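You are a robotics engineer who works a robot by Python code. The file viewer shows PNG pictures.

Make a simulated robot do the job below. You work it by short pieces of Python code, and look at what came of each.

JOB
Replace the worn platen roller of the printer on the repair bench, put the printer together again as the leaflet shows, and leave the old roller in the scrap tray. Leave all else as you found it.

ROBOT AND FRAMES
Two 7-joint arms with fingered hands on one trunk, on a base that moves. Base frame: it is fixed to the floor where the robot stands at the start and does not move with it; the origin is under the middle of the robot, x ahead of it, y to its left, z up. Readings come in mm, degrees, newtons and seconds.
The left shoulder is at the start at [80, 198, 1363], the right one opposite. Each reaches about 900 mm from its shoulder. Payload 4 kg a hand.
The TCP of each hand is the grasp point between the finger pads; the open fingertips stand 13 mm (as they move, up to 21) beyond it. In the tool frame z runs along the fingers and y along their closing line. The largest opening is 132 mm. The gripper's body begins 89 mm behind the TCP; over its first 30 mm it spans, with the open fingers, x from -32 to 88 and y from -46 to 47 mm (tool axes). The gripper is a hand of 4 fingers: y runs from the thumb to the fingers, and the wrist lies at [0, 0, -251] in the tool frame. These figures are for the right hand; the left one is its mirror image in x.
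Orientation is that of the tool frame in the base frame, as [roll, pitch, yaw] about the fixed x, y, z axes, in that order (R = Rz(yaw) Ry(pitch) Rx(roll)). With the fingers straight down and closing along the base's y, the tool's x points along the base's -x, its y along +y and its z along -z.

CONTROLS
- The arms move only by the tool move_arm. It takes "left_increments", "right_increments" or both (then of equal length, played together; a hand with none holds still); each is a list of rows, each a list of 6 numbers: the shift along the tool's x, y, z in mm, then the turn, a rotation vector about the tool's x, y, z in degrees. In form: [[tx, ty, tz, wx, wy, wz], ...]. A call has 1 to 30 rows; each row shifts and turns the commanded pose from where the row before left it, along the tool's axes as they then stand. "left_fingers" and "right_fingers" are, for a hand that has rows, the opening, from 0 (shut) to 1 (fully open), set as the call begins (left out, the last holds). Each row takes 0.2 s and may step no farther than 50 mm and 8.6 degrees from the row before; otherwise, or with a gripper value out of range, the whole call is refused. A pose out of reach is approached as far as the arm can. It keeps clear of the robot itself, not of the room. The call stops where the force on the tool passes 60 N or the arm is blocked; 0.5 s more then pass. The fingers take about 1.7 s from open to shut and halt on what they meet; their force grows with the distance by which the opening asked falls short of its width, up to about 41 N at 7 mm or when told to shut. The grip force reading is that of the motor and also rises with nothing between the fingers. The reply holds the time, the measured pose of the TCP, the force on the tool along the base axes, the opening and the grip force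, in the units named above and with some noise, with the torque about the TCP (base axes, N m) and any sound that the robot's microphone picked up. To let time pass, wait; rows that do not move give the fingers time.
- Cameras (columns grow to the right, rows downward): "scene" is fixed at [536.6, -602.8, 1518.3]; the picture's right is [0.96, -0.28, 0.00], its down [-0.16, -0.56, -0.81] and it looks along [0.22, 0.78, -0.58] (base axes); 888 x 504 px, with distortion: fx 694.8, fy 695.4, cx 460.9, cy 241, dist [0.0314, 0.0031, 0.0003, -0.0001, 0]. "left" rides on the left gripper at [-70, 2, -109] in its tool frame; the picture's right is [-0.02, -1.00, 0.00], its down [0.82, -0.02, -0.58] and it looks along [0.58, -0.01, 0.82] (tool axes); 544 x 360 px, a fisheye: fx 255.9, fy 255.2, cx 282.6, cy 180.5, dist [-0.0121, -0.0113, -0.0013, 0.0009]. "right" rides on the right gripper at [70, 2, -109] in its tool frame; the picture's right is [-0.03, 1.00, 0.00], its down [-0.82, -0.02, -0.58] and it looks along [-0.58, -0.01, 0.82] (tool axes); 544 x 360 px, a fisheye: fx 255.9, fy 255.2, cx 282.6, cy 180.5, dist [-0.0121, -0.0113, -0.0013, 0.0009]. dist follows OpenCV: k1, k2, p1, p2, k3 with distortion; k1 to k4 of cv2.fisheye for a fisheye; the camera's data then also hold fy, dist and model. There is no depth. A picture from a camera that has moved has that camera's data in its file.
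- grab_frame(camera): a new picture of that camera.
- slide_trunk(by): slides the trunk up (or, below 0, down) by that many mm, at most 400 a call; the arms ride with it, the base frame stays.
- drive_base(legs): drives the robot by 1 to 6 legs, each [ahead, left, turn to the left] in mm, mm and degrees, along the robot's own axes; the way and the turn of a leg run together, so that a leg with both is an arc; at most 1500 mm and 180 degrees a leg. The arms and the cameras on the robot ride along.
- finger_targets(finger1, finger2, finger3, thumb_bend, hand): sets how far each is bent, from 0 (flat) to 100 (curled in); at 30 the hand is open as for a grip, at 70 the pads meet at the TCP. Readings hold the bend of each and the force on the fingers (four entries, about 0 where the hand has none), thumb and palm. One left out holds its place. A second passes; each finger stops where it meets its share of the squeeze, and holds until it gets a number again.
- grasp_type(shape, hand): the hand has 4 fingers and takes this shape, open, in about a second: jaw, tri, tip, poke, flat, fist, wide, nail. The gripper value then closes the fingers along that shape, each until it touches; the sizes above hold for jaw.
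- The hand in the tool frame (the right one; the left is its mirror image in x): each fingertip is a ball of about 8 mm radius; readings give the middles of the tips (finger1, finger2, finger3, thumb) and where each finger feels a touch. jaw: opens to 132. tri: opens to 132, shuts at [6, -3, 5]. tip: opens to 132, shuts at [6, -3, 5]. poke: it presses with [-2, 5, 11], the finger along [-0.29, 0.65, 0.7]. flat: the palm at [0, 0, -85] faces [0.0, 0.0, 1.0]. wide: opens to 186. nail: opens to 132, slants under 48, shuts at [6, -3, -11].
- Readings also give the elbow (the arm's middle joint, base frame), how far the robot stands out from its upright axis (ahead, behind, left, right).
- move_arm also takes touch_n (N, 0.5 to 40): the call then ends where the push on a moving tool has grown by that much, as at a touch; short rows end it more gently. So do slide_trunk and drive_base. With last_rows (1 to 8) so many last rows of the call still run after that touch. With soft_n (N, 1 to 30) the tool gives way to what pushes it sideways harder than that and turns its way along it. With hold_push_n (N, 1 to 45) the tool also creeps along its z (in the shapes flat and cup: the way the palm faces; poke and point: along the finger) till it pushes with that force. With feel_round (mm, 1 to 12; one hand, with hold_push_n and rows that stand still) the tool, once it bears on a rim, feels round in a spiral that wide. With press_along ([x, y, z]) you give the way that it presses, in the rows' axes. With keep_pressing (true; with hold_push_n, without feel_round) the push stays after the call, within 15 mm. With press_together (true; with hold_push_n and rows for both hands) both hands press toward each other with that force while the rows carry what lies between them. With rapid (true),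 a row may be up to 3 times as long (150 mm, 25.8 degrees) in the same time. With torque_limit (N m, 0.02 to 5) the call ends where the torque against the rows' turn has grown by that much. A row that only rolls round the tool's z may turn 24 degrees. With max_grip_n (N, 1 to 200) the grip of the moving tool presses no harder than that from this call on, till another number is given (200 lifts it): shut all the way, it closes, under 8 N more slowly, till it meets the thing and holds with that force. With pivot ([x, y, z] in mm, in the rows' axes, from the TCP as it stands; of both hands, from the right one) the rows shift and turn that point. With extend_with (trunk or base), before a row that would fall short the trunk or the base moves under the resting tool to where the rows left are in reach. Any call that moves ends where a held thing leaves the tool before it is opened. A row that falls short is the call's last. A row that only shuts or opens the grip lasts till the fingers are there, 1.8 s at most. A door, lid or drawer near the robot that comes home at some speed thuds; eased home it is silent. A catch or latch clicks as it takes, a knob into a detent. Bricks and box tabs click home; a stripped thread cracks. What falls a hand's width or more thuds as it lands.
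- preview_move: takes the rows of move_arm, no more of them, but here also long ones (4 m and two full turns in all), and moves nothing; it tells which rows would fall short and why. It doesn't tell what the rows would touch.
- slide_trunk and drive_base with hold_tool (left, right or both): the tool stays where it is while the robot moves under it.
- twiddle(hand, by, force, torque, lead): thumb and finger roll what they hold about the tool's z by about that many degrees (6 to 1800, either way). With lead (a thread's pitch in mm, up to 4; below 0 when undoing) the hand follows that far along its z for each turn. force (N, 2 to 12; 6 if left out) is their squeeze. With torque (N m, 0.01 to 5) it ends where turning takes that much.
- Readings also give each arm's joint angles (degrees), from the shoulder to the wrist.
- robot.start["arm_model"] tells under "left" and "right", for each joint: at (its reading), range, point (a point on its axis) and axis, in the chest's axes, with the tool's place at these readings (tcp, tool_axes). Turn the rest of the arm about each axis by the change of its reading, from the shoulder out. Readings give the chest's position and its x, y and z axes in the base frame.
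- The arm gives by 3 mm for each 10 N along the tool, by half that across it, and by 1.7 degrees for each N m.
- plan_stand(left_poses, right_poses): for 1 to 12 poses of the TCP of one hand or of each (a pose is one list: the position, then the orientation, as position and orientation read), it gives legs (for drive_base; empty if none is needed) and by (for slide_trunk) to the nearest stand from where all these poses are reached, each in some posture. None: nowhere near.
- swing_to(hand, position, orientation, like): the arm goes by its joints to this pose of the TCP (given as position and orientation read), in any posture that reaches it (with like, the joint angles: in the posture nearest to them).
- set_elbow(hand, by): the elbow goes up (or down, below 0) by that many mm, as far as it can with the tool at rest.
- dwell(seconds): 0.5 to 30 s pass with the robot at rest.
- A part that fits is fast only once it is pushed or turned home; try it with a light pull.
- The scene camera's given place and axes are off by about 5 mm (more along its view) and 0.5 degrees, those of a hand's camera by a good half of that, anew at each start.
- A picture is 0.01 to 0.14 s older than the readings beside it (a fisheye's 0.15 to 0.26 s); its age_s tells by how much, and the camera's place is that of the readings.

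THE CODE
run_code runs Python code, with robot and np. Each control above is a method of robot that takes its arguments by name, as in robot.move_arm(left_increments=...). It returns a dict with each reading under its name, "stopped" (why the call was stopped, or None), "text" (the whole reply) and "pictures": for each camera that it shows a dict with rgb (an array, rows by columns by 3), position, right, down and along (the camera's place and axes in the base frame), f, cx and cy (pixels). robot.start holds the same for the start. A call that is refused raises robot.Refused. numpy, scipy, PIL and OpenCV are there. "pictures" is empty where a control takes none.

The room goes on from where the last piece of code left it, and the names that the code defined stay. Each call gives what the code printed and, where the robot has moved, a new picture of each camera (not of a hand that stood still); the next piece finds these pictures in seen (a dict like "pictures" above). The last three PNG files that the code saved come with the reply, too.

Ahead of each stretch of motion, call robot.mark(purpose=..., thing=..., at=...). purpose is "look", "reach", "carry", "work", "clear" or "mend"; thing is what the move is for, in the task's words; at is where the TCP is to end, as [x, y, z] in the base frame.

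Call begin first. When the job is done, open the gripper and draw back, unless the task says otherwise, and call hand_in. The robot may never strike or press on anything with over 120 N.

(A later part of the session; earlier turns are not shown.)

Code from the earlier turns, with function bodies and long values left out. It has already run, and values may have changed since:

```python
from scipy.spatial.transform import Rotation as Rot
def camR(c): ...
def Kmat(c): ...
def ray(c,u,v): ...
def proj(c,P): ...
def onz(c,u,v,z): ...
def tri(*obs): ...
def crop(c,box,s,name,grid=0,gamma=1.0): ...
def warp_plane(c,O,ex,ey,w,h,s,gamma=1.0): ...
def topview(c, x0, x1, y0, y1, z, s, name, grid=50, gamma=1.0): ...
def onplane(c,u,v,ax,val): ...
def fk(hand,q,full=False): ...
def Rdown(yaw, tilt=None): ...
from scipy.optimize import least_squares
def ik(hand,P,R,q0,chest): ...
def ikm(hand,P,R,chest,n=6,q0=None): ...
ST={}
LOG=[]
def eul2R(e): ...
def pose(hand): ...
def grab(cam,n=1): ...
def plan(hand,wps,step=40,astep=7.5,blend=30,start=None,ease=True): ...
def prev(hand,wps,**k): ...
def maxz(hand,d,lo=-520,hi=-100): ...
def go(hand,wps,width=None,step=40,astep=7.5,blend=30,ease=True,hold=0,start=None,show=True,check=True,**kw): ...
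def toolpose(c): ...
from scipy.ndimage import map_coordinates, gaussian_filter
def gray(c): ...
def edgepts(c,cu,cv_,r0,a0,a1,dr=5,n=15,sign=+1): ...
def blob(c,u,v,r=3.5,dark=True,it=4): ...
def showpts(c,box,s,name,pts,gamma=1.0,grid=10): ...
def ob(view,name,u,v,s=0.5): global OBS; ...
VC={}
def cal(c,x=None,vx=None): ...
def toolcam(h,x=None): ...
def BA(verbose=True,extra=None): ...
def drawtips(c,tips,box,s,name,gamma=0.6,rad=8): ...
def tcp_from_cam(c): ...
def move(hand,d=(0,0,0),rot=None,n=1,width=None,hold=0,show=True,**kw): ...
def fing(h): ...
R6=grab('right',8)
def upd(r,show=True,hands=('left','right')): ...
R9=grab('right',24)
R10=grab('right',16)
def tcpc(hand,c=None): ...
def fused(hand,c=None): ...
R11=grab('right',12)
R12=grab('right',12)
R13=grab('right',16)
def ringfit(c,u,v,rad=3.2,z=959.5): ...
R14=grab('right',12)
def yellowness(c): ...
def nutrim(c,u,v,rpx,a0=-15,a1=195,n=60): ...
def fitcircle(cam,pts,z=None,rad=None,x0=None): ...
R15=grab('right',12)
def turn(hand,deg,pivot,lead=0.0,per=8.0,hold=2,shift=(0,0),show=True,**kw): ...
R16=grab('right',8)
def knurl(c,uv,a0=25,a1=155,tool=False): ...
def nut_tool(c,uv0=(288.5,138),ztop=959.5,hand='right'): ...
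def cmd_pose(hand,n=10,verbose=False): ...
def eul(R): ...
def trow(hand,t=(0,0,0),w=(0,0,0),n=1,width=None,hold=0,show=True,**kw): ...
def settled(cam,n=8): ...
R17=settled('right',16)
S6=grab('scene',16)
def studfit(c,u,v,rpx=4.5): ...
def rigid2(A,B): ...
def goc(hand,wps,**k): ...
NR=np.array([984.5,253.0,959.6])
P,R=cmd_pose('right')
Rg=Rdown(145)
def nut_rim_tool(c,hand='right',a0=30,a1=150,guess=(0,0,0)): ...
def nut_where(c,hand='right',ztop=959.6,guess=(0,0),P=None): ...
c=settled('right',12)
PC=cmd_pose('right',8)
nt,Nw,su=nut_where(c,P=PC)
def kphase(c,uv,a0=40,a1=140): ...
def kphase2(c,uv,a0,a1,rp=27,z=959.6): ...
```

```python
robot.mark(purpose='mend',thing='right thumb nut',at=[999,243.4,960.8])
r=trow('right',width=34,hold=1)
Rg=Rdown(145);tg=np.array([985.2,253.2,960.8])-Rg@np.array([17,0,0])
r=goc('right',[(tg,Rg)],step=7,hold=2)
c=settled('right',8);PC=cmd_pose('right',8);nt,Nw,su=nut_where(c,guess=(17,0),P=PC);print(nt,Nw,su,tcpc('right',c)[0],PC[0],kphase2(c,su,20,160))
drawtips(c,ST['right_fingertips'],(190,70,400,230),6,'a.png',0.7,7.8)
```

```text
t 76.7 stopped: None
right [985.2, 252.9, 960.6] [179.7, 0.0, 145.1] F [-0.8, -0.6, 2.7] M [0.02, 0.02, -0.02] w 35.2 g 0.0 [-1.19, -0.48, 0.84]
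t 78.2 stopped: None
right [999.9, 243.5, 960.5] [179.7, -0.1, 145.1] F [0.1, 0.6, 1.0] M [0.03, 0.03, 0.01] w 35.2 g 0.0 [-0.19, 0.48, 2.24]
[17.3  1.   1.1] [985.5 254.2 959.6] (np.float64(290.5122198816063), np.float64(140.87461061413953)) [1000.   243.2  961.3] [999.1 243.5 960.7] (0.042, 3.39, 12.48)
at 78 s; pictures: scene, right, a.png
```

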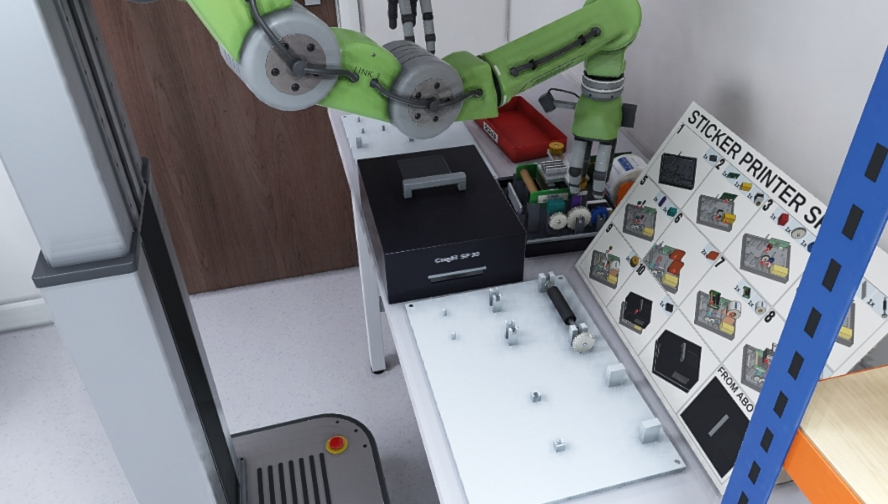

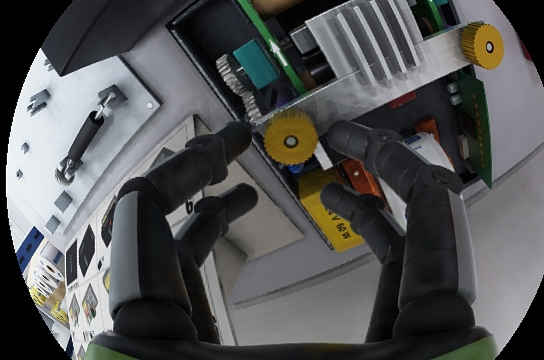

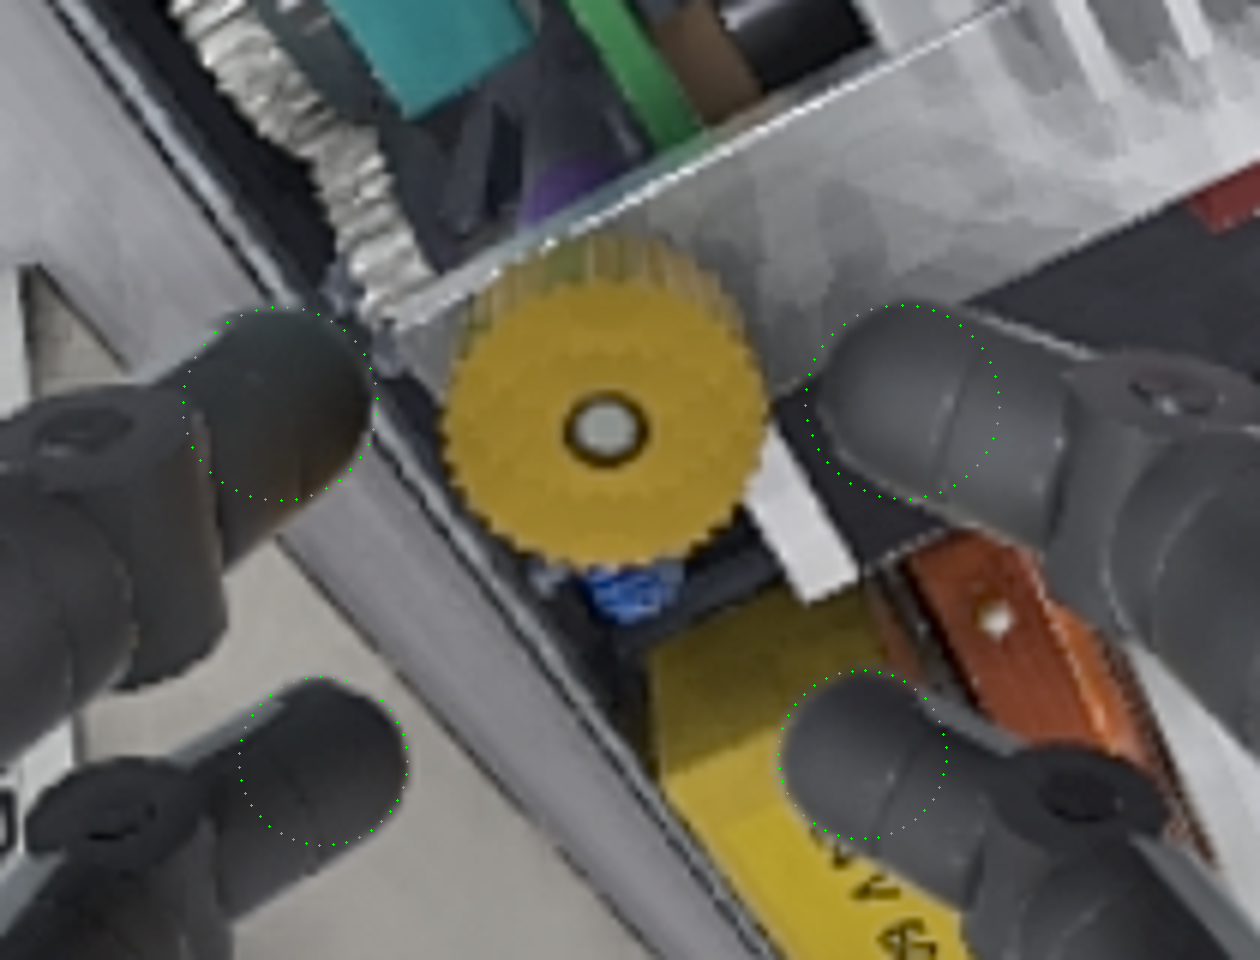

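```python
r=trow('right',(0,0.8,-1.5),hold=4)
def look(tag='',guess=(17,0),save=None,ztop=959.6):
    c=settled('right',8);PC=cmd_pose('right',6);nt,Nw,su=nut_where(c,guess=guess,P=PC,ztop=ztop);T=tcpc('right',c)
    Rt=PC[1];F=np.array(ST.get('right_mean force',ST['right_wrist_force']));Ft=Rt.T@F
    Mz=ST['right_moment'][2]-np.cross(Rt@np.array([nt[0],nt[1],0])/1000,ST['right_wrist_force'])[2]
    print(tag,'nut_t',nt.round(2).tolist(),'world',(T[0]+T[1]@nt).round(1).tolist(),'meas-cmd(t)',(Rt.T@(T[0]-PC[0])).round(1).tolist(),'cmdz',PC[0][2].round(1),'Ft',Ft.round(1).tolist(),'Mz',round(Mz,3),'knurl',kphase2(c,su,30,150,z=ztop))
    if save: drawtips(c,ST['right_fingertips'],(190,70,400,230),6,save,0.7,7.8)
    return c,nt
c,nt=look('open')
robot.mark(purpose='work',thing='right thumb nut',at=[999.5,244,962.2])
r=trow('right',width=15,hold=6,max_grip_n=14);fing('right');c,nt=look('closed')
r=turn('right',-5,[nt[0],0,0],per=2.5);fing('right');c,nt=look('5',save='a.png')
```

```text
t 79.3 stopped: None
right [999.5, 243.8, 962.0] [179.8, 0.0, 145.1] F [0.3, -1.1, -0.5] M [0.02, 0.03, 0.02] w 35.2 g 0.0 [0.26, -0.14, 0.4]
open nut_t [17.22, -0.26, 2.74] world [985.2, 253.6, 958.9] meas-cmd(t) [-0.0, -0.3, 0.7] cmdz 962.3 Ft [-0.3, 0.0, -0.4] Mz 0.007 knurl (0.022, 3.21, 12.77)
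t 82.0 stopped: None
right [999.4, 243.6, 962.1] [179.8, 0.0, 145.1] F [-1.4, 0.5, 0.4] M [0.02, 0.05, 0.04] w 16.2 g 7.1 [-0.52, -0.61, 0.01]
{'width': 16.2, 'grip_force': 7.1, 'bend': [64.0, 72.0, 71.0, 64.0], 'finger forces': [7.0, 0.0, 0.0, 0.1, 8.3, 0.0], 'fingertips': [[17.7, 16.3, 5.1], [-17.7, 6.0, 2.3], [-17.4, -7.0, 1.8], [18.4, -17.8, 5.5]], 'touch': [[19.6, 12.0, 4.6], None, None, [18.7, -12.3, 5.4]], 'mean force': [-0.52, -0.61, 0.01]}
closed nut_t [17.34, -0.07, 2.6] world [985.1, 253.6, 959.2] meas-cmd(t) [0.0, -0.4, 0.3] cmdz 962.2 Ft [0.1, -0.8, -0.0] Mz 0.033 knurl (0.029, 3.6, 12.79)
t 82.9 stopped: None
right [999.7, 245.7, 961.3] [-179.8, -0.1, 149.8] F [-2.8, -0.2, 1.4] M [-0.01, 0.03, -0.08] w 16.2 g 7.1 [-2.17, -0.01, 0.9]
{'width': 16.2, 'grip_force': 7.1, 'bend': [64.0, 71.0, 71.0, 64.0], 'finger forces': [6.8, 0.1, 0.1, 0.0, 8.5, 0.0], 'fingertips': [[18.0, 17.4, 5.2], [-17.8, 7.0, 1.4], [-17.4, -7.0, 1.8], [19.4, -17.5, 5.9]], 'touch': [[18.0, 11.4, 4.2], None, None, [17.1, -13.3, 4.8]], 'mean force': [-2.17, -0.01, 0.9]}
5 nut_t [17.69, -0.08, 2.68] world [985.1, 254.1, 958.6] meas-cmd(t) [-0.1, -0.1, 1.0] cmdz 962.3 Ft [1.9, -1.1, -0.9] Mz -0.108 knurl (0.056, 3.72, 12.21)
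at 83 s; pictures: scene, right, a.png
```

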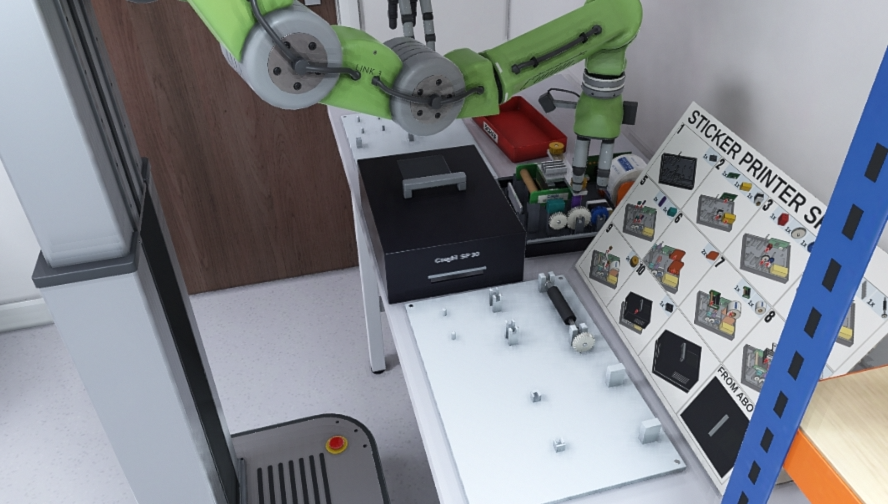

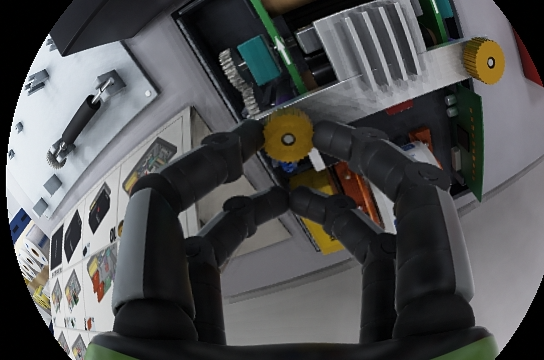

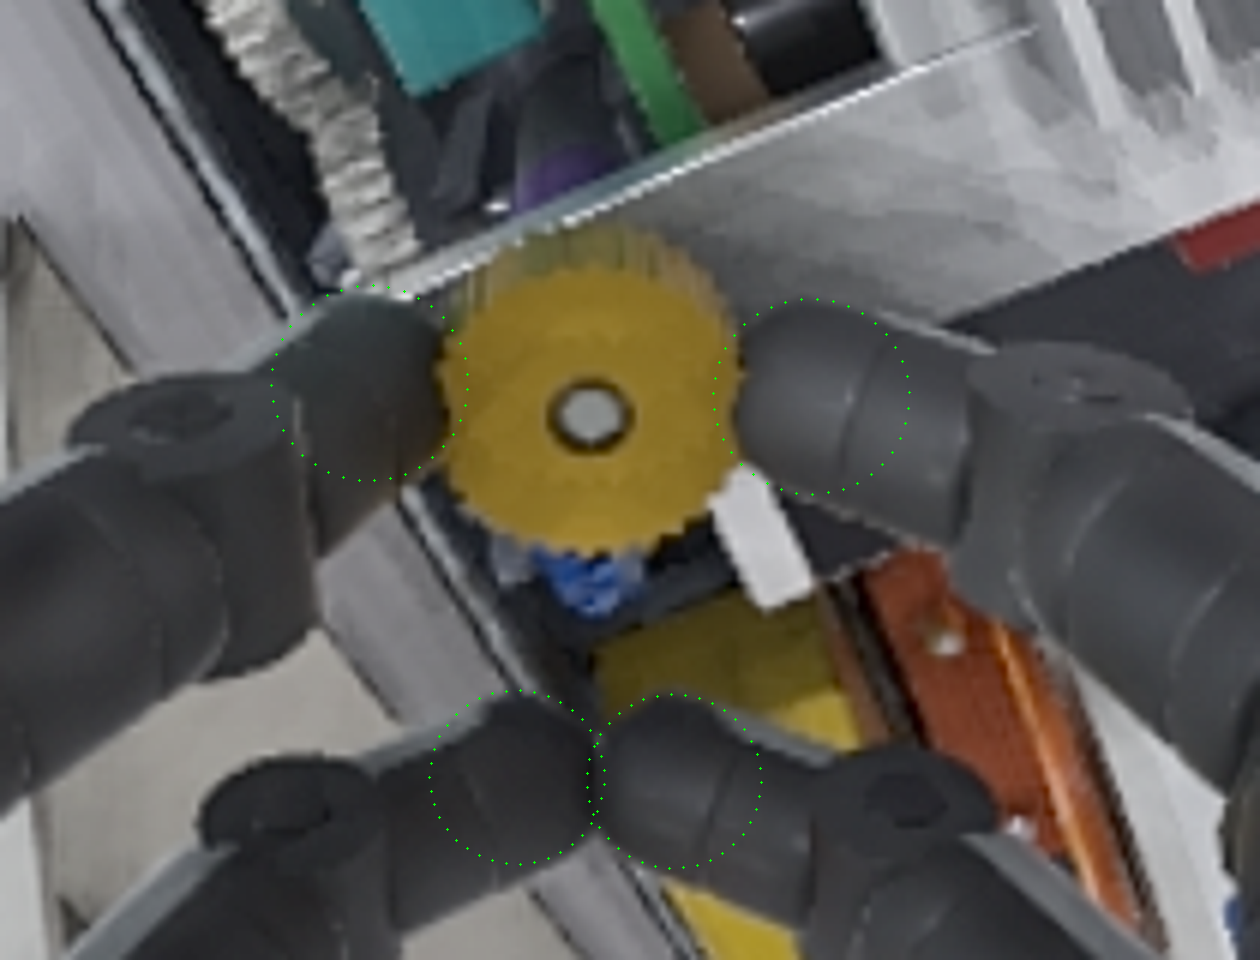

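```python
r=trow('right',width=0,hold=4,max_grip_n=22);fing('right');c,nt=look('closed')
if abs(nt[0]-18)<2:
    r=turn('right',-5,[nt[0],0,0],per=2.5);fing('right');c,nt=look('10',save='a.png')
```

```text
t 84.1 stopped: None
right [999.3, 245.3, 961.0] [-180.0, -0.1, 149.7] F [-2.9, 0.0, 0.5] M [0.03, 0.02, -0.1] w 15.3 g 22.2 [-2.26, -0.55, 1.04]
{'width': 15.3, 'grip_force': 22.2, 'bend': [65.0, 72.0, 72.0, 65.0], 'finger forces': [20.9, 0.1, 0.1, 0.0, 23.2, 0.0], 'fingertips': [[18.3, 16.9, 5.3], [-17.8, 5.4, 0.6], [-18.2, -4.7, 1.7], [18.3, -17.3, 4.6]], 'touch': [[18.8, 11.9, 4.7], None, None, [17.7, -11.6, 4.9]], 'mean force': [-2.26, -0.55, 1.04]}
closed nut_t [17.49, 0.29, 2.7] world [985.1, 253.9, 958.3] meas-cmd(t) [-0.2, -0.7, 1.3] cmdz 962.3 Ft [1.7, -1.6, -1.0] Mz -0.126 knurl (0.053, 3.66, 12.14)
t 85.0 stopped: None
right [1001.2, 246.8, 961.3] [-179.7, -0.2, 154.5] F [0.1, -0.1, -0.1] M [-0.02, -0.03, -0.19] w 15.1 g 21.5 [-0.22, -0.31, 0.05]
{'width': 15.1, 'grip_force': 21.5, 'bend': [65.0, 72.0, 72.0, 65.0], 'finger forces': [22.4, 0.1, 0.0, 0.1, 22.8, 0.1], 'fingertips': [[18.3, 16.9, 5.3], [-17.8, 5.4, 0.6], [-18.2, -4.7, 1.7], [18.3, -17.3, 4.6]], 'touch': [[19.6, 12.7, 4.2], None, None, [18.6, -12.1, 4.5]], 'mean force': [-0.22, -0.31, 0.05]}
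10 nut_t [17.36, 0.44, 2.76] world [986.1, 254.8, 959.6] meas-cmd(t) [-0.3, 0.4, 0.0] cmdz 962.4 Ft [0.1, -0.4, -0.1] Mz -0.191 knurl (0.038, -4.59, 11.87)
at 85 s; pictures: scene, right, a.png
```

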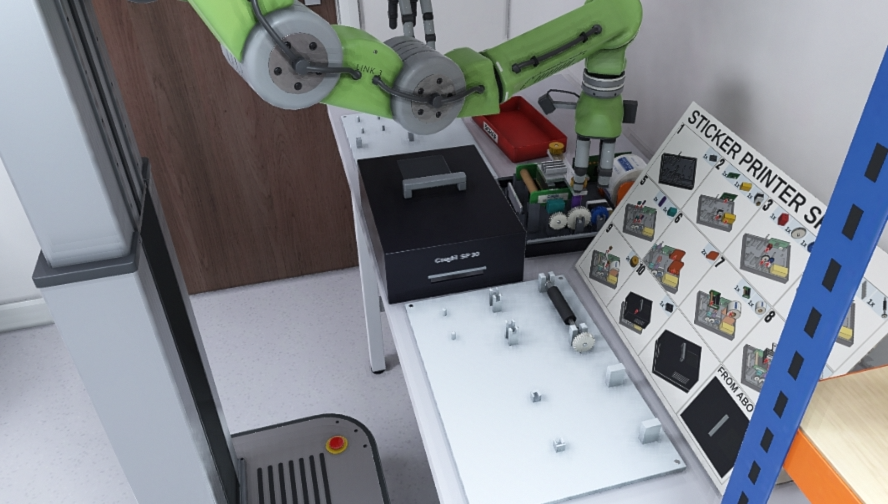

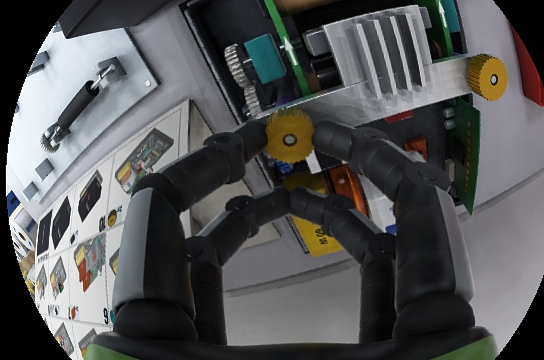

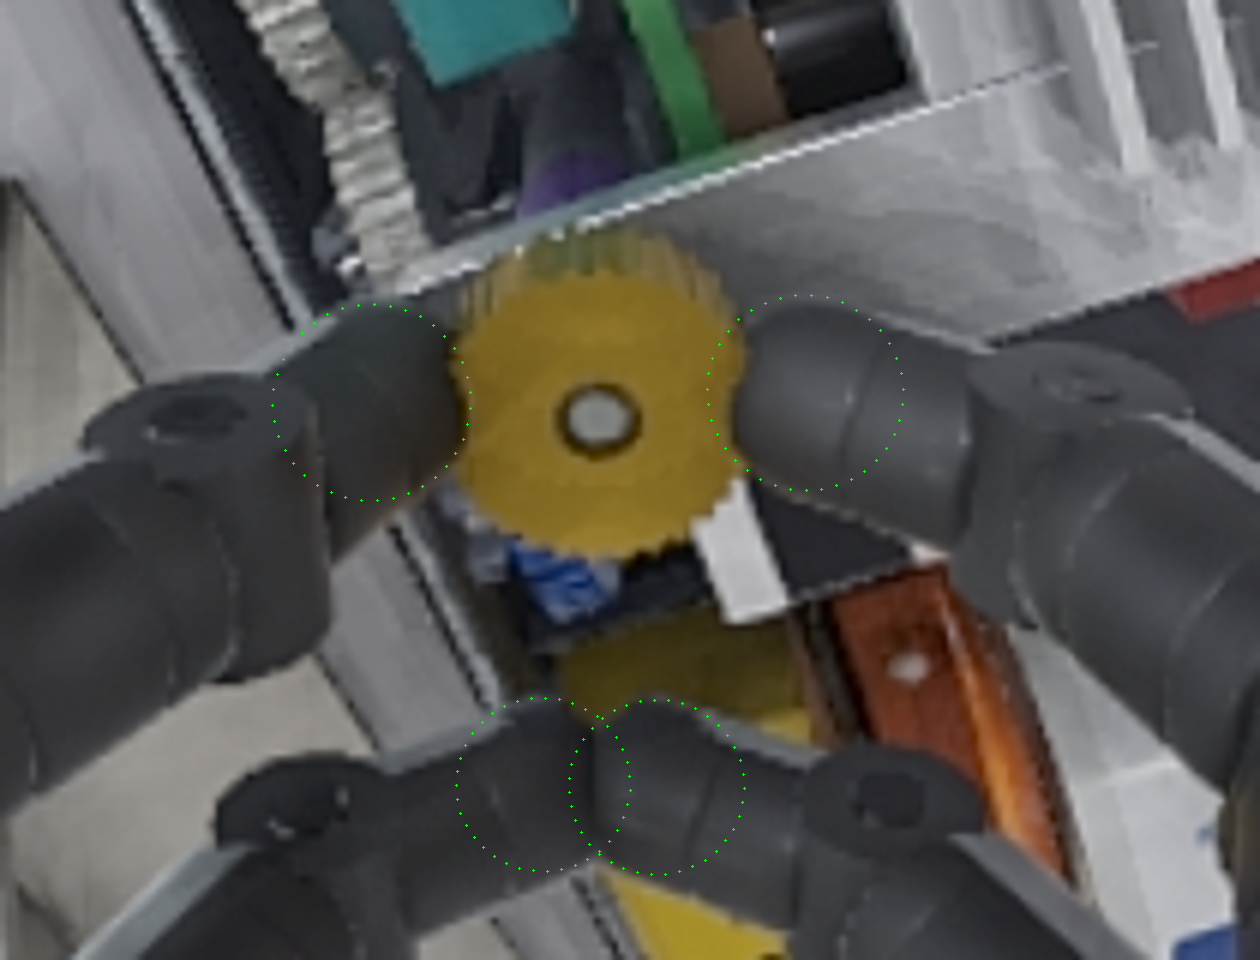

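```python
def scene_nuts():
    s=grab('scene',6);out=[]
    for uv in (SNL,):
        u,v=blob(s,*uv,2.2,dark=False);out.append(onz(cal(s),u,v,959.5).round(1))
    return s,out
SNL=(556,145.1)
s,o=scene_nuts();print(o, onz(cal(S6),*blob(S6,*SNL,2.2,dark=False),959.5))
r=turn('right',-25,[17.5,0.2,0],per=5);fing('right');c,nt=look('35',save='a.png')
s,o=scene_nuts();print(o)
```

```text
[array([993.7, 367.9, 959.5])] [993.6 367.9 959.5]
t 86.7 stopped: None
right [1003.7, 255.2, 962.5] [-179.9, -0.2, 179.7] F [-0.1, 0.3, 0.4] M [-0.01, -0.01, -0.12] w 15.0 g 22.1 [-1.02, -0.05, 0.02]
{'width': 15.0, 'grip_force': 22.1, 'bend': [65.0, 72.0, 72.0, 65.0], 'finger forces': [22.4, 0.1, 0.0, 0.1, 22.6, 0.0], 'fingertips': [[18.3, 16.9, 5.3], [-17.8, 5.4, 0.6], [-18.2, -4.7, 1.7], [19.2, -15.8, 4.5]], 'touch': [[19.3, 12.6, 4.8], None, None, [17.7, -11.7, 4.1]], 'mean force': [-1.02, -0.05, 0.02]}
35 nut_t [17.43, 0.68, 2.69] world [987.2, 254.4, 959.9] meas-cmd(t) [-1.7, -0.3, -0.3] cmdz 962.3 Ft [1.0, -0.1, -0.0] Mz -0.115 knurl (0.042, -1.27, 12.72)
[array([993.6, 368. , 959.5])]
at 87 s; pictures: scene, right, a.png
```

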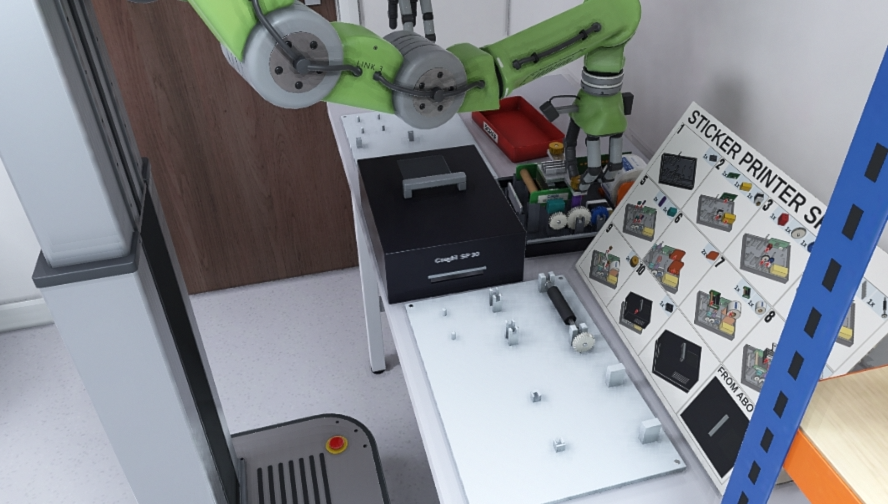

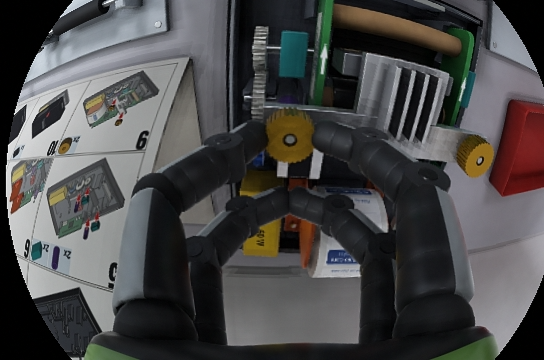

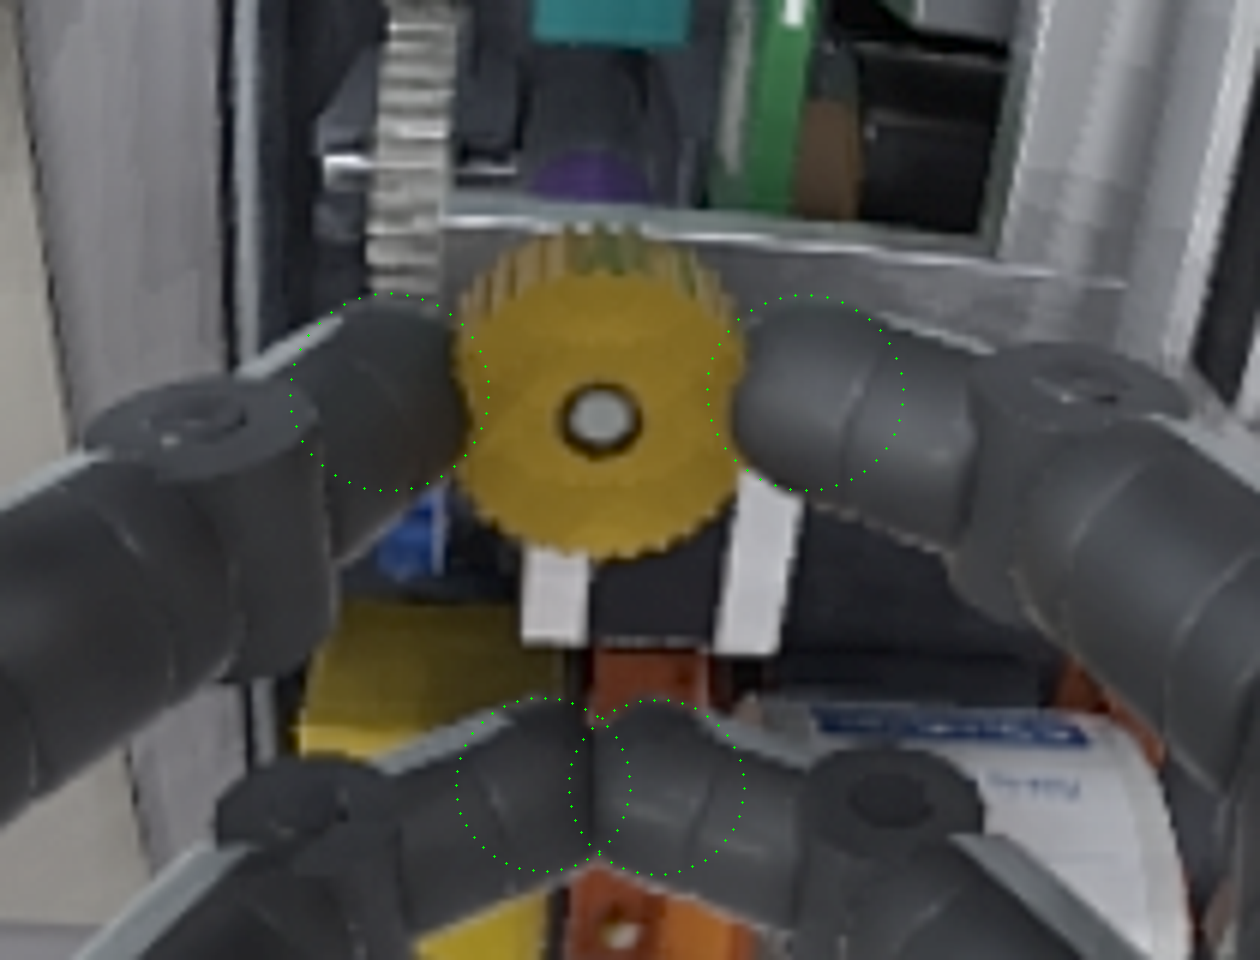

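```python
c9=cal(R9,None,VC['R9']);c10=cal(R10,None,VC['R10']);c6=cal(R6,None,VC['R6'])
rays_=[ray(c9,300,210.7),ray(c9,300,273.3),ray(c10,373,45),ray(c6,292,340.5)]
def f(x): return [abs(np.cross([d[0],d[2]],[x[0]-o[0],x[1]-o[2]]))/np.hypot(d[0],d[2])-x[2] for o,d in rays_]
s=least_squares(f,[1085,925,42]);print(s.x,s.fun)
print(onplane(c9,288.5,245,2,s.x[1]+s.x[2]*.95),onplane(c9,335,240,2,s.x[1]+s.x[2]*.9))
crop(R10,(340,0,544,160),6,'a.png',10,0.7)
```

```text
[1122.2  900.1   43.4] [-0.   0.1  0.  -0.1]
[1079.8  276.9  941.3] [1076.8  330.6  939.2]
at 87 s; pictures: a.png
```

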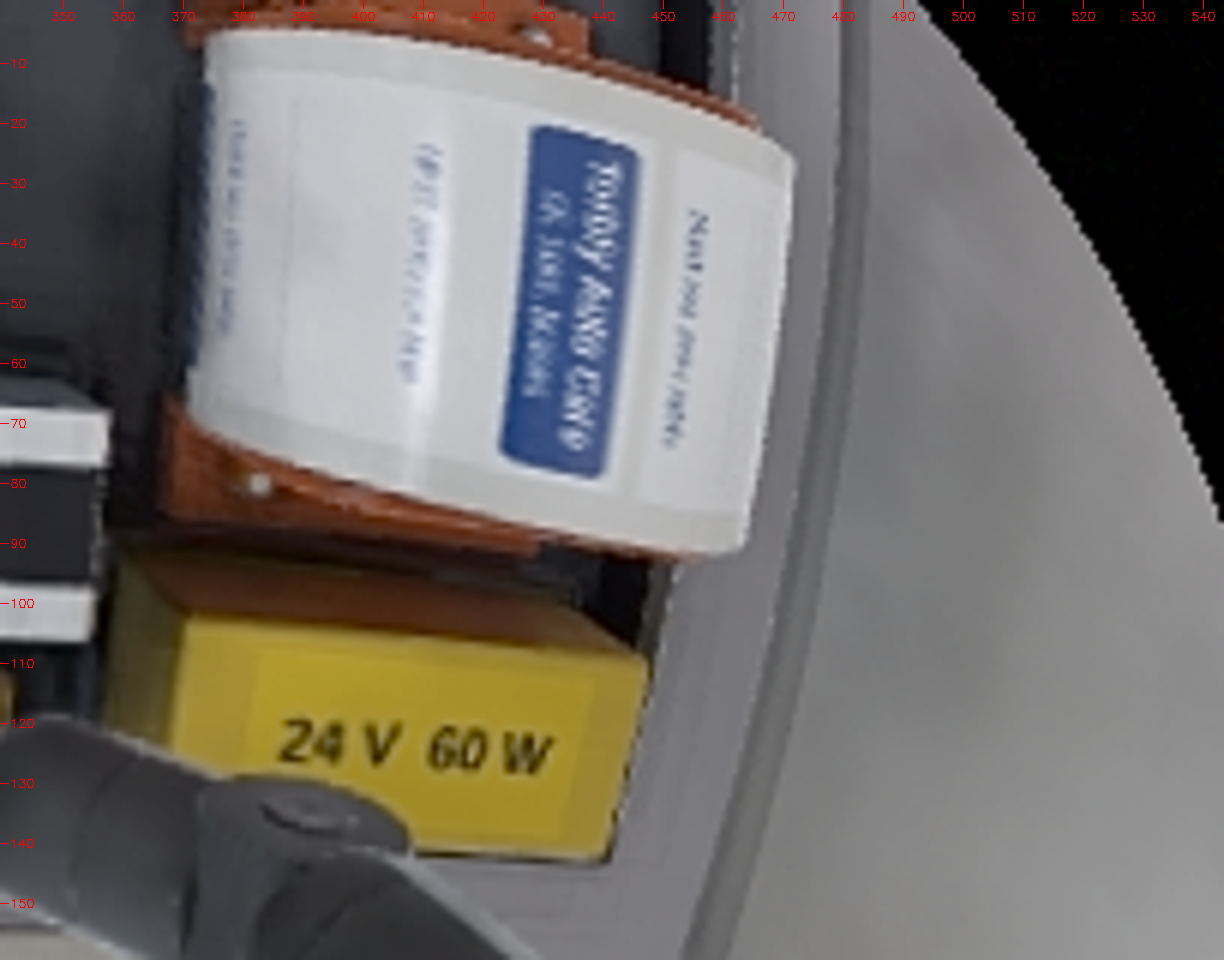

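```python
def studdepth(c,hand='right'):
    """how far the stud's top lies below the nut's top, from parallax"""
    x,uv=nut_rim_tool(c,hand,40,140,guess=(17.5,0,2))
    su=studfit(c,uv[0],uv[1]-1);ru=ringfit(c,*uv,3.0)
    return x.round(2).tolist(),np.round(su,2).tolist(),np.round(ru,2).tolist()
print(studdepth(c))
r=turn('right',-212,[17.6,0.4,0],lead=1.5,per=8,hold=2);fing('right');print(ST['right_joint angles'])
c,nt=look('247',save='a.png');print(studdepth(c))
s,o=scene_nuts();print(o)
```

```text
Traceback (most recent call last):
  File "code53", line 7, in <module>
    print(studdepth(c))
          ~~~~~~~~~^^^
  File "code53", line 4, in studdepth
    x,uv=nut_rim_tool(c,hand,40,140,guess=(17.5,0,2))
         ~~~~~~~~~~~~^^^^^^^^^^^^^^^^^^^^^^^^^^^^^^^^
  File "code45", line 13, in nut_rim_tool
    x,e=fitcircle(toolcam(hand),nutrim(c,u,v,rp,a0,a1),rad=12.4,x0=list(guess));u,v=proj(toolcam(hand),x)[0]
        ~~~~~~~~~^^^^^^^^^^^^^^^^^^^^^^^^^^^^^^^^^^^^^^^^^^^^^^^^^^^^^^^^^^^^^^
  File "code35", line 14, in fitcircle
    rs=[ray(cam,*p) for p in pts];o=rs[0][0];D=np.array([r[1] for r in rs])
                                    ~~^^^
IndexError: list index out of range
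at 87 s; pictures: none, as the robot has not moved
```

```python
def rimtool(c,uv,hand='right',rp=27,a0=40,a1=140,x0=(17.5,0,2)):
    pts=nutrim(c,uv[0],uv[1],rp,a0,a1)
    return fitcircle(toolcam(hand),pts,rad=12.4,x0=list(x0))[0] if len(pts)>8 else None
def zoom(c,uv,name,r=40,s=10):
    u,v=int(uv[0]),int(uv[1]);crop(c,(u-r,v-r,u+r,v+r),s,name,10,0.8)
r=turn('right',-212,[17.6,0.4,0],lead=1.5,per=8,hold=2);fing('right');print(ST['right_joint angles'])
c=settled('right');drawtips(c,ST['right_fingertips'],(190,70,400,230),6,'a.png',0.7,7.8)
c,nt=look('247')
s,o=scene_nuts();print(o)
crop(s,(540,130,620,210),12,'b.png',10,0.7)
```

```text
t 92.8 stopped: None
right [969.6, 244.0, 962.9] [-179.9, 0.0, 32.4] F [-0.4, 0.8, 0.1] M [-0.04, 0.0, -0.01] w 15.0 g 21.5 [-2.61, 1.83, 0.66]
{'width': 15.0, 'grip_force': 21.5, 'bend': [64.0, 72.0, 72.0, 65.0], 'finger forces': [21.6, 0.1, 0.0, 0.1, 23.4, 0.1], 'fingertips': [[18.3, 16.9, 5.3], [-17.8, 5.4, 0.6], [-18.2, -4.7, 1.7], [19.2, -15.8, 4.5]], 'touch': [[19.2, 13.4, 5.5], None, None, [19.1, -11.3, 5.0]], 'mean force': [-2.61, 1.83, 0.66]}
[-16.2, 8.4, 58.6, 27.9, 141.0, 116.6, -145.1]
247 nut_t [17.32, 0.75, 2.7] world [983.6, 253.4, 959.0] meas-cmd(t) [-1.7, -0.0, 0.6] cmdz 962.3 Ft [-1.2, -2.9, -0.7] Mz -0.025 knurl (0.038, -2.56, 11.97)
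[array([990.9, 365.8, 959.5])]
at 93 s; pictures: scene, right, a.png, b.png
```

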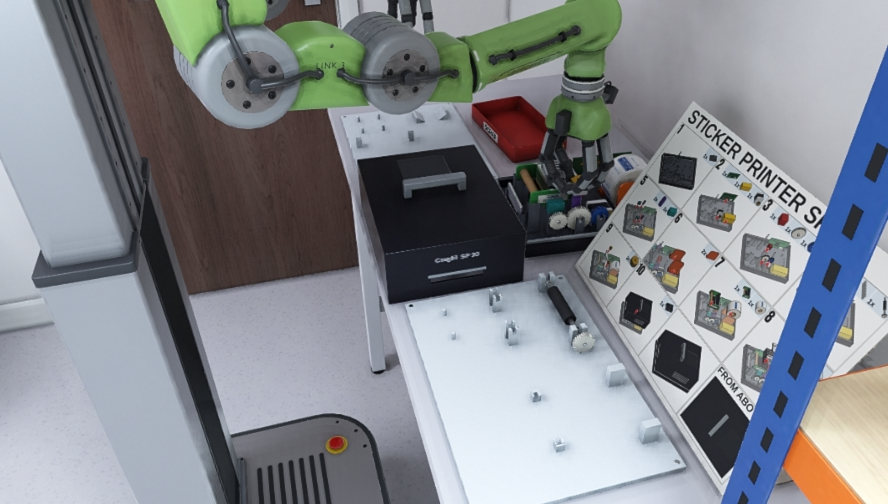

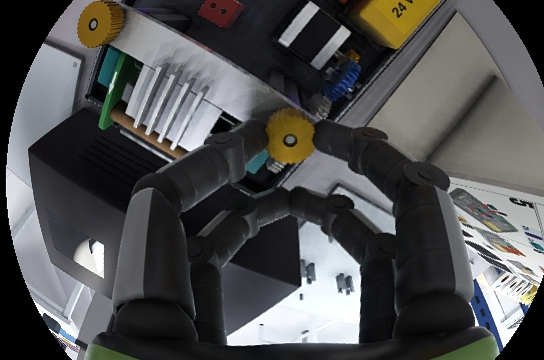

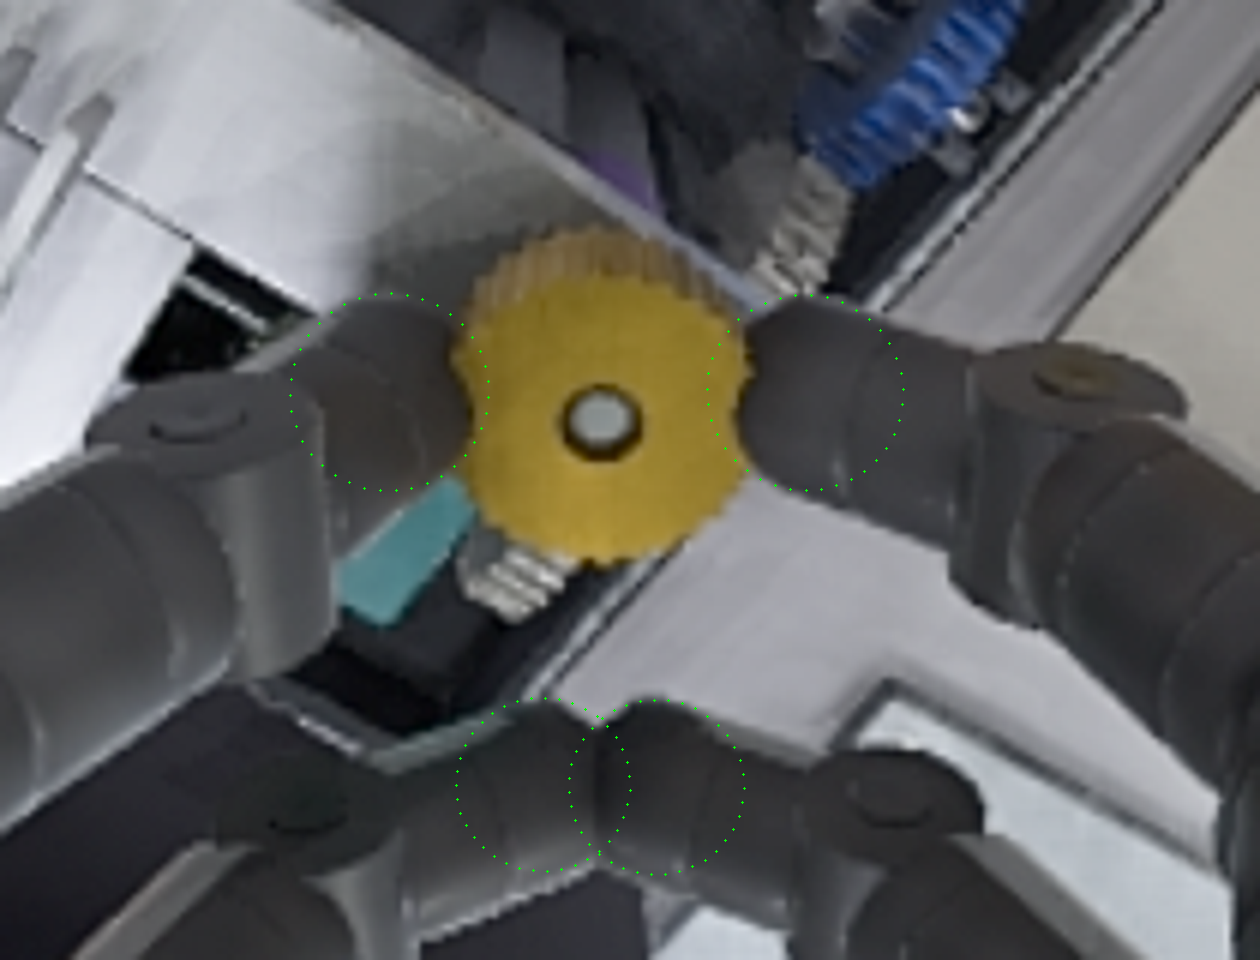

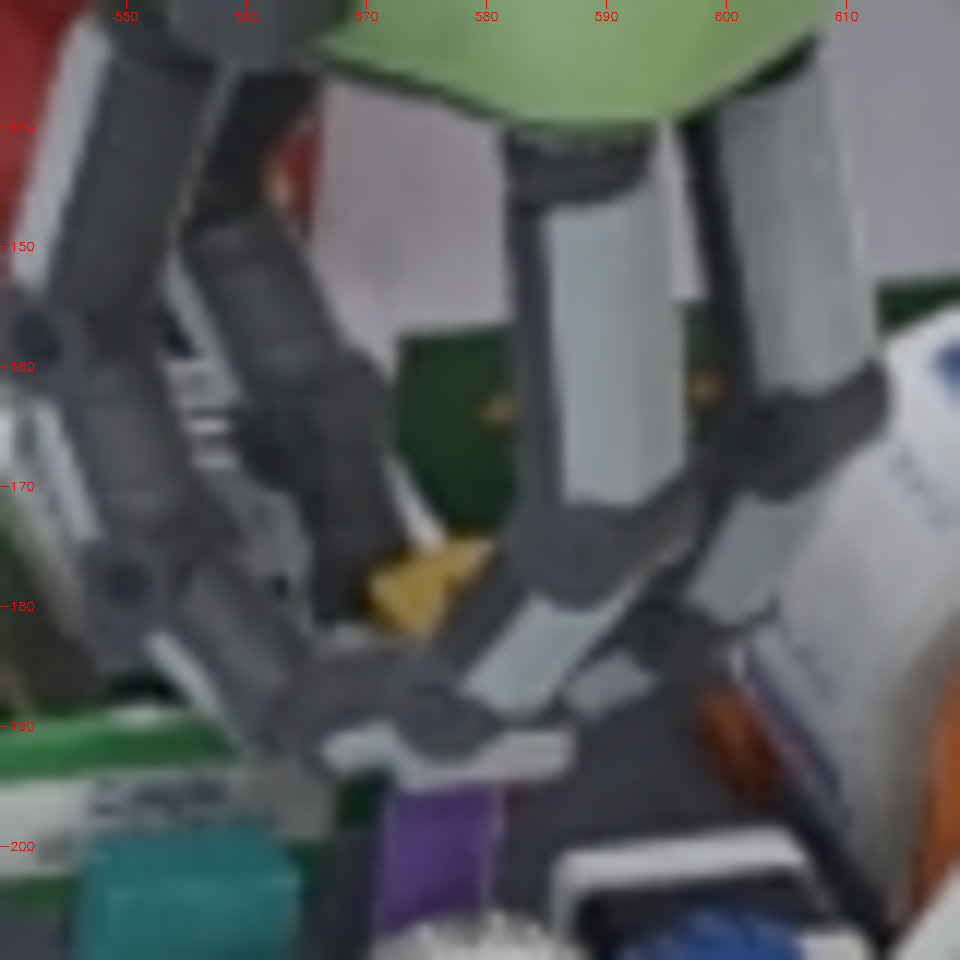

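```python
def holefit(c,uv,hand='right',z=2.5):
    """fit outer edge of the dark hole (yellow -> dark) and the stud's centre, in the tool frame"""
    tc=toolcam(hand);g=gaussian_filter(yellowness(c),0.3);pts=[]
    for a in np.linspace(0,2*np.pi,48,endpoint=False):
        rs=np.arange(3,11,0.05);us=uv[0]+rs*np.cos(a);vs=uv[1]+rs*np.sin(a);p=map_coordinates(g,[vs,us],order=1)
        hi=p[-25:].mean();k=len(p)-1-np.argmax(p[::-1]<0.55*hi);pts.append((us[k],vs[k]))
    x,e=fitcircle(tc,np.array(pts),z=z,x0=list(onplane(tc,*uv,2,z)[:2])+[3.2])
    su=studfit(c,*uv);s=onplane(tc,*su,2,z);o,d=ray(tc,*su)
    return x.round(2).tolist(),round(float((s[0]-x[0])/(-d[0]/d[2])),2),round(float(s[1]-x[1]),2)
c=grab('right',24)
print('now',holefit(c,(290,140.3)))
print('R11',holefit(R11,(288,137.3)),'R14',holefit(R14,(288.4,138.3)),'R15',holefit(R15,(289,139.7)),'R16',holefit(R16,(288.7,136)))
print(cmd_pose('right',12)[0],tcpc('right',c)[0])
zoom(c,(290,140),'a.png',14,30)
```

```text
now ([16.9, 0.7, 3.25], 1.07, 0.05)
R11 ([18.36, -0.16, 3.18], 0.44, 0.08) R14 ([17.87, 0.08, 3.2], 0.5, 0.04) R15 ([17.06, 0.36, 3.28], 0.52, -0.04) R16 ([18.96, 0.2, 3.16], 0.68, 0.01)
[970.1 245.6 962.3] [968.6 244.8 961.7]
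at 93 s; pictures: scene, a.png
```

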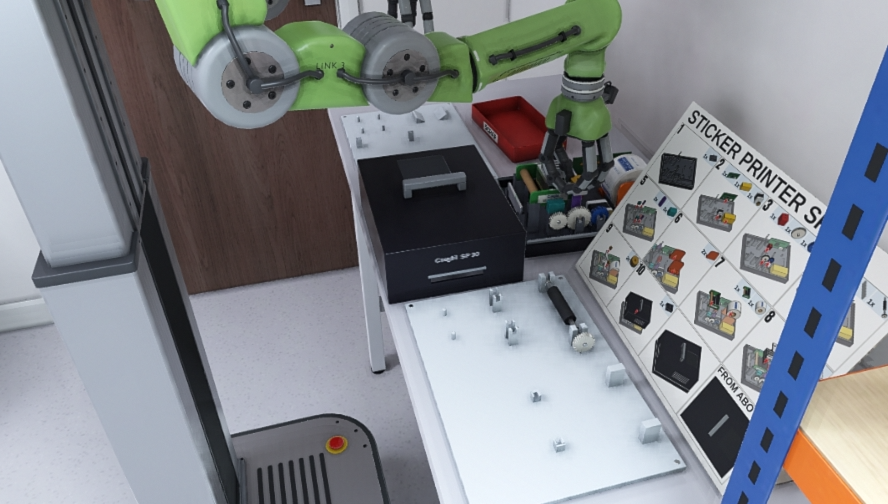

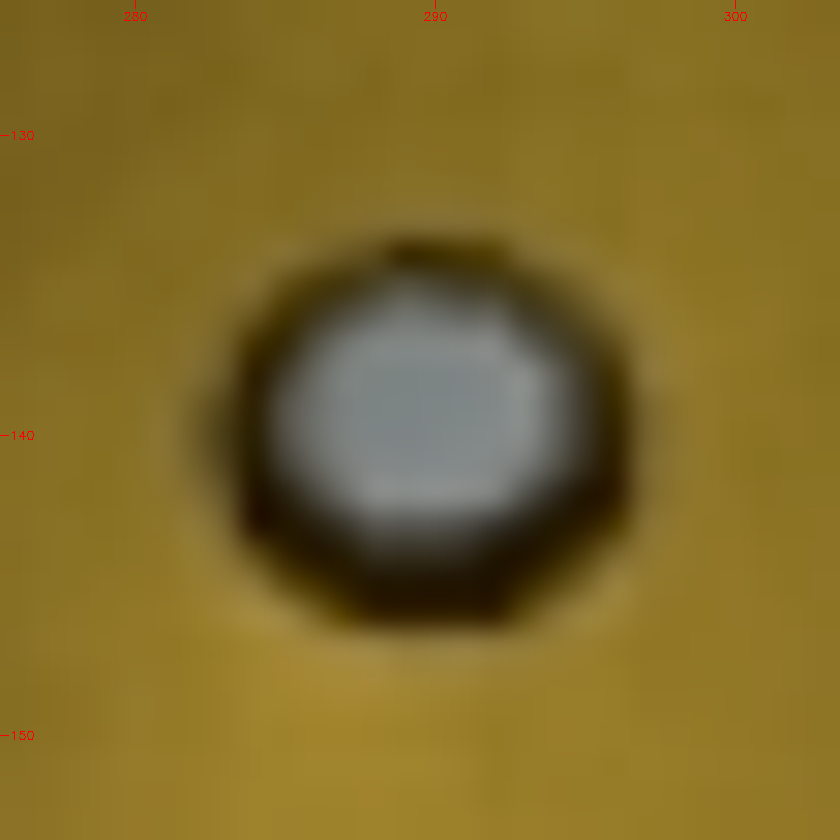

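```python
from scipy import ndimage as ndi
def find_hole(c,guess_uv,rad=14):
    y=gaussian_filter(yellowness(c),0.7);u0,v0=int(guess_uv[0]),int(guess_uv[1])
    sc=gaussian_filter(y,7)-gaussian_filter(y,2.5)
    ring=ndi.minimum_filter(gaussian_filter(y,1),footprint=(lambda yy,xx:(abs(np.hypot(yy,xx)-12)<0.8))(*np.mgrid[-13:14,-13:14]))
    s=(sc+ring)[v0-rad:v0+rad,u0-rad:u0+rad];k=np.unravel_index(np.argmax(s),s.shape)
    return u0-rad+k[1],v0-rad+k[0]
def hole_tool(c,z,hand='right',guess=(17.6,0.3)):
    tc=toolcam(hand);uv=find_hole(c,proj(tc,[*guess,z])[0]);g=gaussian_filter(yellowness(c),0.3)
    for it in range(2):
        pts=[]
        for a in np.linspace(0,2*np.pi,48,endpoint=False):
            rs=np.arange(2,12,0.05);us=uv[0]+rs*np.cos(a);vs=uv[1]+rs*np.sin(a);p=map_coordinates(g,[vs,us],order=1)
            hi=p[-25:].mean();k=len(p)-1-np.argmax(p[::-1]<0.55*hi);pts.append((us[k],vs[k]))
        x,e=fitcircle(tc,np.array(pts),z=z,x0=list(onplane(tc,*uv,2,z)[:2])+[3.2]);uv=proj(tc,[x[0],x[1],z])[0]
    return x,e,uv
NUT=dict(xy=np.array([985.3,254.2]),top=960.15,turned=247.,base=959.6)
PIV=np.array([17.7,0.3,0])
def rows_about(hand,start,N,z_end,yaw_end,lift=0.,per=22,pre=0,dyaw=None):
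    """rows (with pivot PIV) that take the pinch to N at z_end, turning about the vertical by dyaw"""
    P,R=start;p0=P+R@PIV;p1=np.array([N[0],N[1],z_end])
    n=int(np.ceil(abs(dyaw)/per))+1;w=np.ones(n);w[0]=w[-1]=.5;s=np.cumsum(w)/w.sum()
    Rend=Rdown(yaw_end);Rz=lambda a:Rot.from_euler('z',a,degrees=True).as_matrix()
    err=Rot.from_matrix((Rz(dyaw)@R).T@Rend).as_rotvec()
    rows=[[0]*6]*pre;pc,Rc=p0,R
    for k in s:
        h=lift*min(1,k/0.12,(1-k)/0.12) if lift else 0
        p=p0+(p1-p0)*k+[0,0,h];Rk=Rz(dyaw*k)@R@Rot.from_rotvec(err*k).as_matrix()
        rows.append(np.r_[Rc.T@(p-pc),np.degrees(Rot.from_matrix(Rc.T@Rk).as_rotvec())].round(4).tolist());pc,Rc=p,Rk
    return rows
def yaw_of(R): return np.degrees(np.arctan2(R[1,0],R[0,0]))
PC=cmd_pose('right',8);print(PC[0],eul(PC[1]))
rows=rows_about('right',PC,NUT['xy'],962.3,82,lift=8,per=22,pre=3,dyaw=82-360-yaw_of(PC[1]))
print(len(rows),np.round(rows,2))
try:
    print(robot.preview_move(right_increments=rows,pivot=PIV.tolist())['text'])
except Exception as e: print('ERR',e)
```

```text
[970.1 245.6 962.3] [-179.99, 0.01, 31.93]
19 [[ 0.   0.   0.   0.   0.   0. ]
 [ 0.   0.   0.   0.   0.   0. ]
 [ 0.   0.   0.   0.   0.   0. ]
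 [-0.   0.  -2.2  0.   0.  10.3]
 [-0.   0.  -4.4  0.   0.  20.7]
 [ 0.   0.  -1.3  0.   0.  20.7]
 [ 0.   0.   0.   0.   0.  20.7]
 [ 0.   0.   0.   0.   0.  20.7]
 [ 0.   0.   0.   0.   0.  20.7]
 [ 0.   0.   0.   0.   0.  20.7]
 [ 0.  -0.   0.   0.   0.  20.7]
 [ 0.  -0.   0.   0.   0.  20.7]
 [ 0.  -0.   0.   0.   0.  20.7]
 [ 0.  -0.   0.   0.   0.  20.7]
 [-0.  -0.   0.   0.   0.  20.7]
 [-0.  -0.   0.   0.   0.  20.7]
 [-0.  -0.   1.3  0.   0.  20.7]
 [-0.  -0.   4.5 -0.   0.  20.7]
 [-0.   0.   2.2 -0.   0.  10.3]]
every row is in reach
right fingertips at the last pose, as now bent (base frame): [[1002.0, 253.0, 957.0], [985.0, 219.0, 961.0], [975.0, 220.0, 961.0], [969.0, 258.0, 957.0]]
at 93 s; pictures: scene
```

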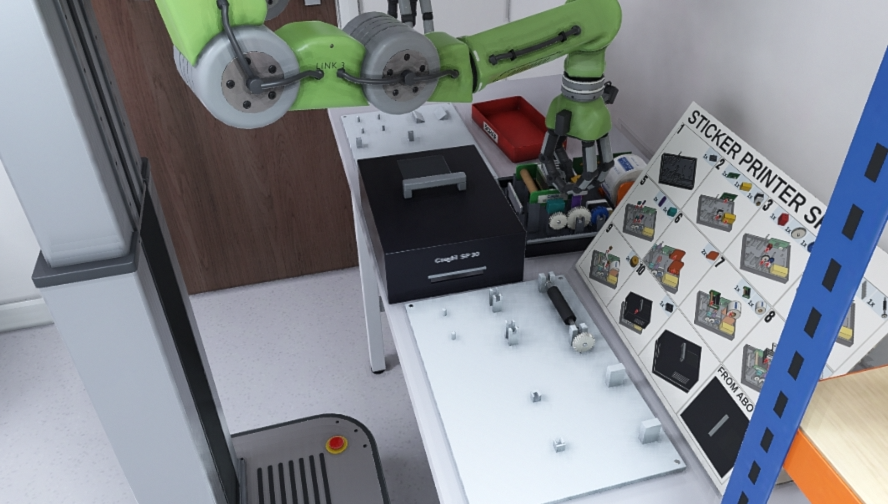

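```python
robot.mark(purpose='work',thing='right thumb nut',at=[983,237,962.3])
try:
    r=upd(robot.move_arm(right_increments=rows+[[0]*6]*2,right_fingers=32/132,pivot=PIV.tolist()),True,('right',));fing('right');print(ST['right_joint angles'])
    c=settled('right',8);PC=cmd_pose('right',8);x,e,uv=hole_tool(c,PC[0][2]-NUT['top']);print(x,e,uv,PC[0],eul(PC[1]),tcpc('right',c)[0])
    drawtips(c,ST['right_fingertips'],(190,70,400,230),6,'a.png',0.7,7.8)
except robot.Refused as e: print('REFUSED',e)
```

```text
REFUSED row 4 steps farther than a row can; nothing moved
at 93 s; pictures: scene
```

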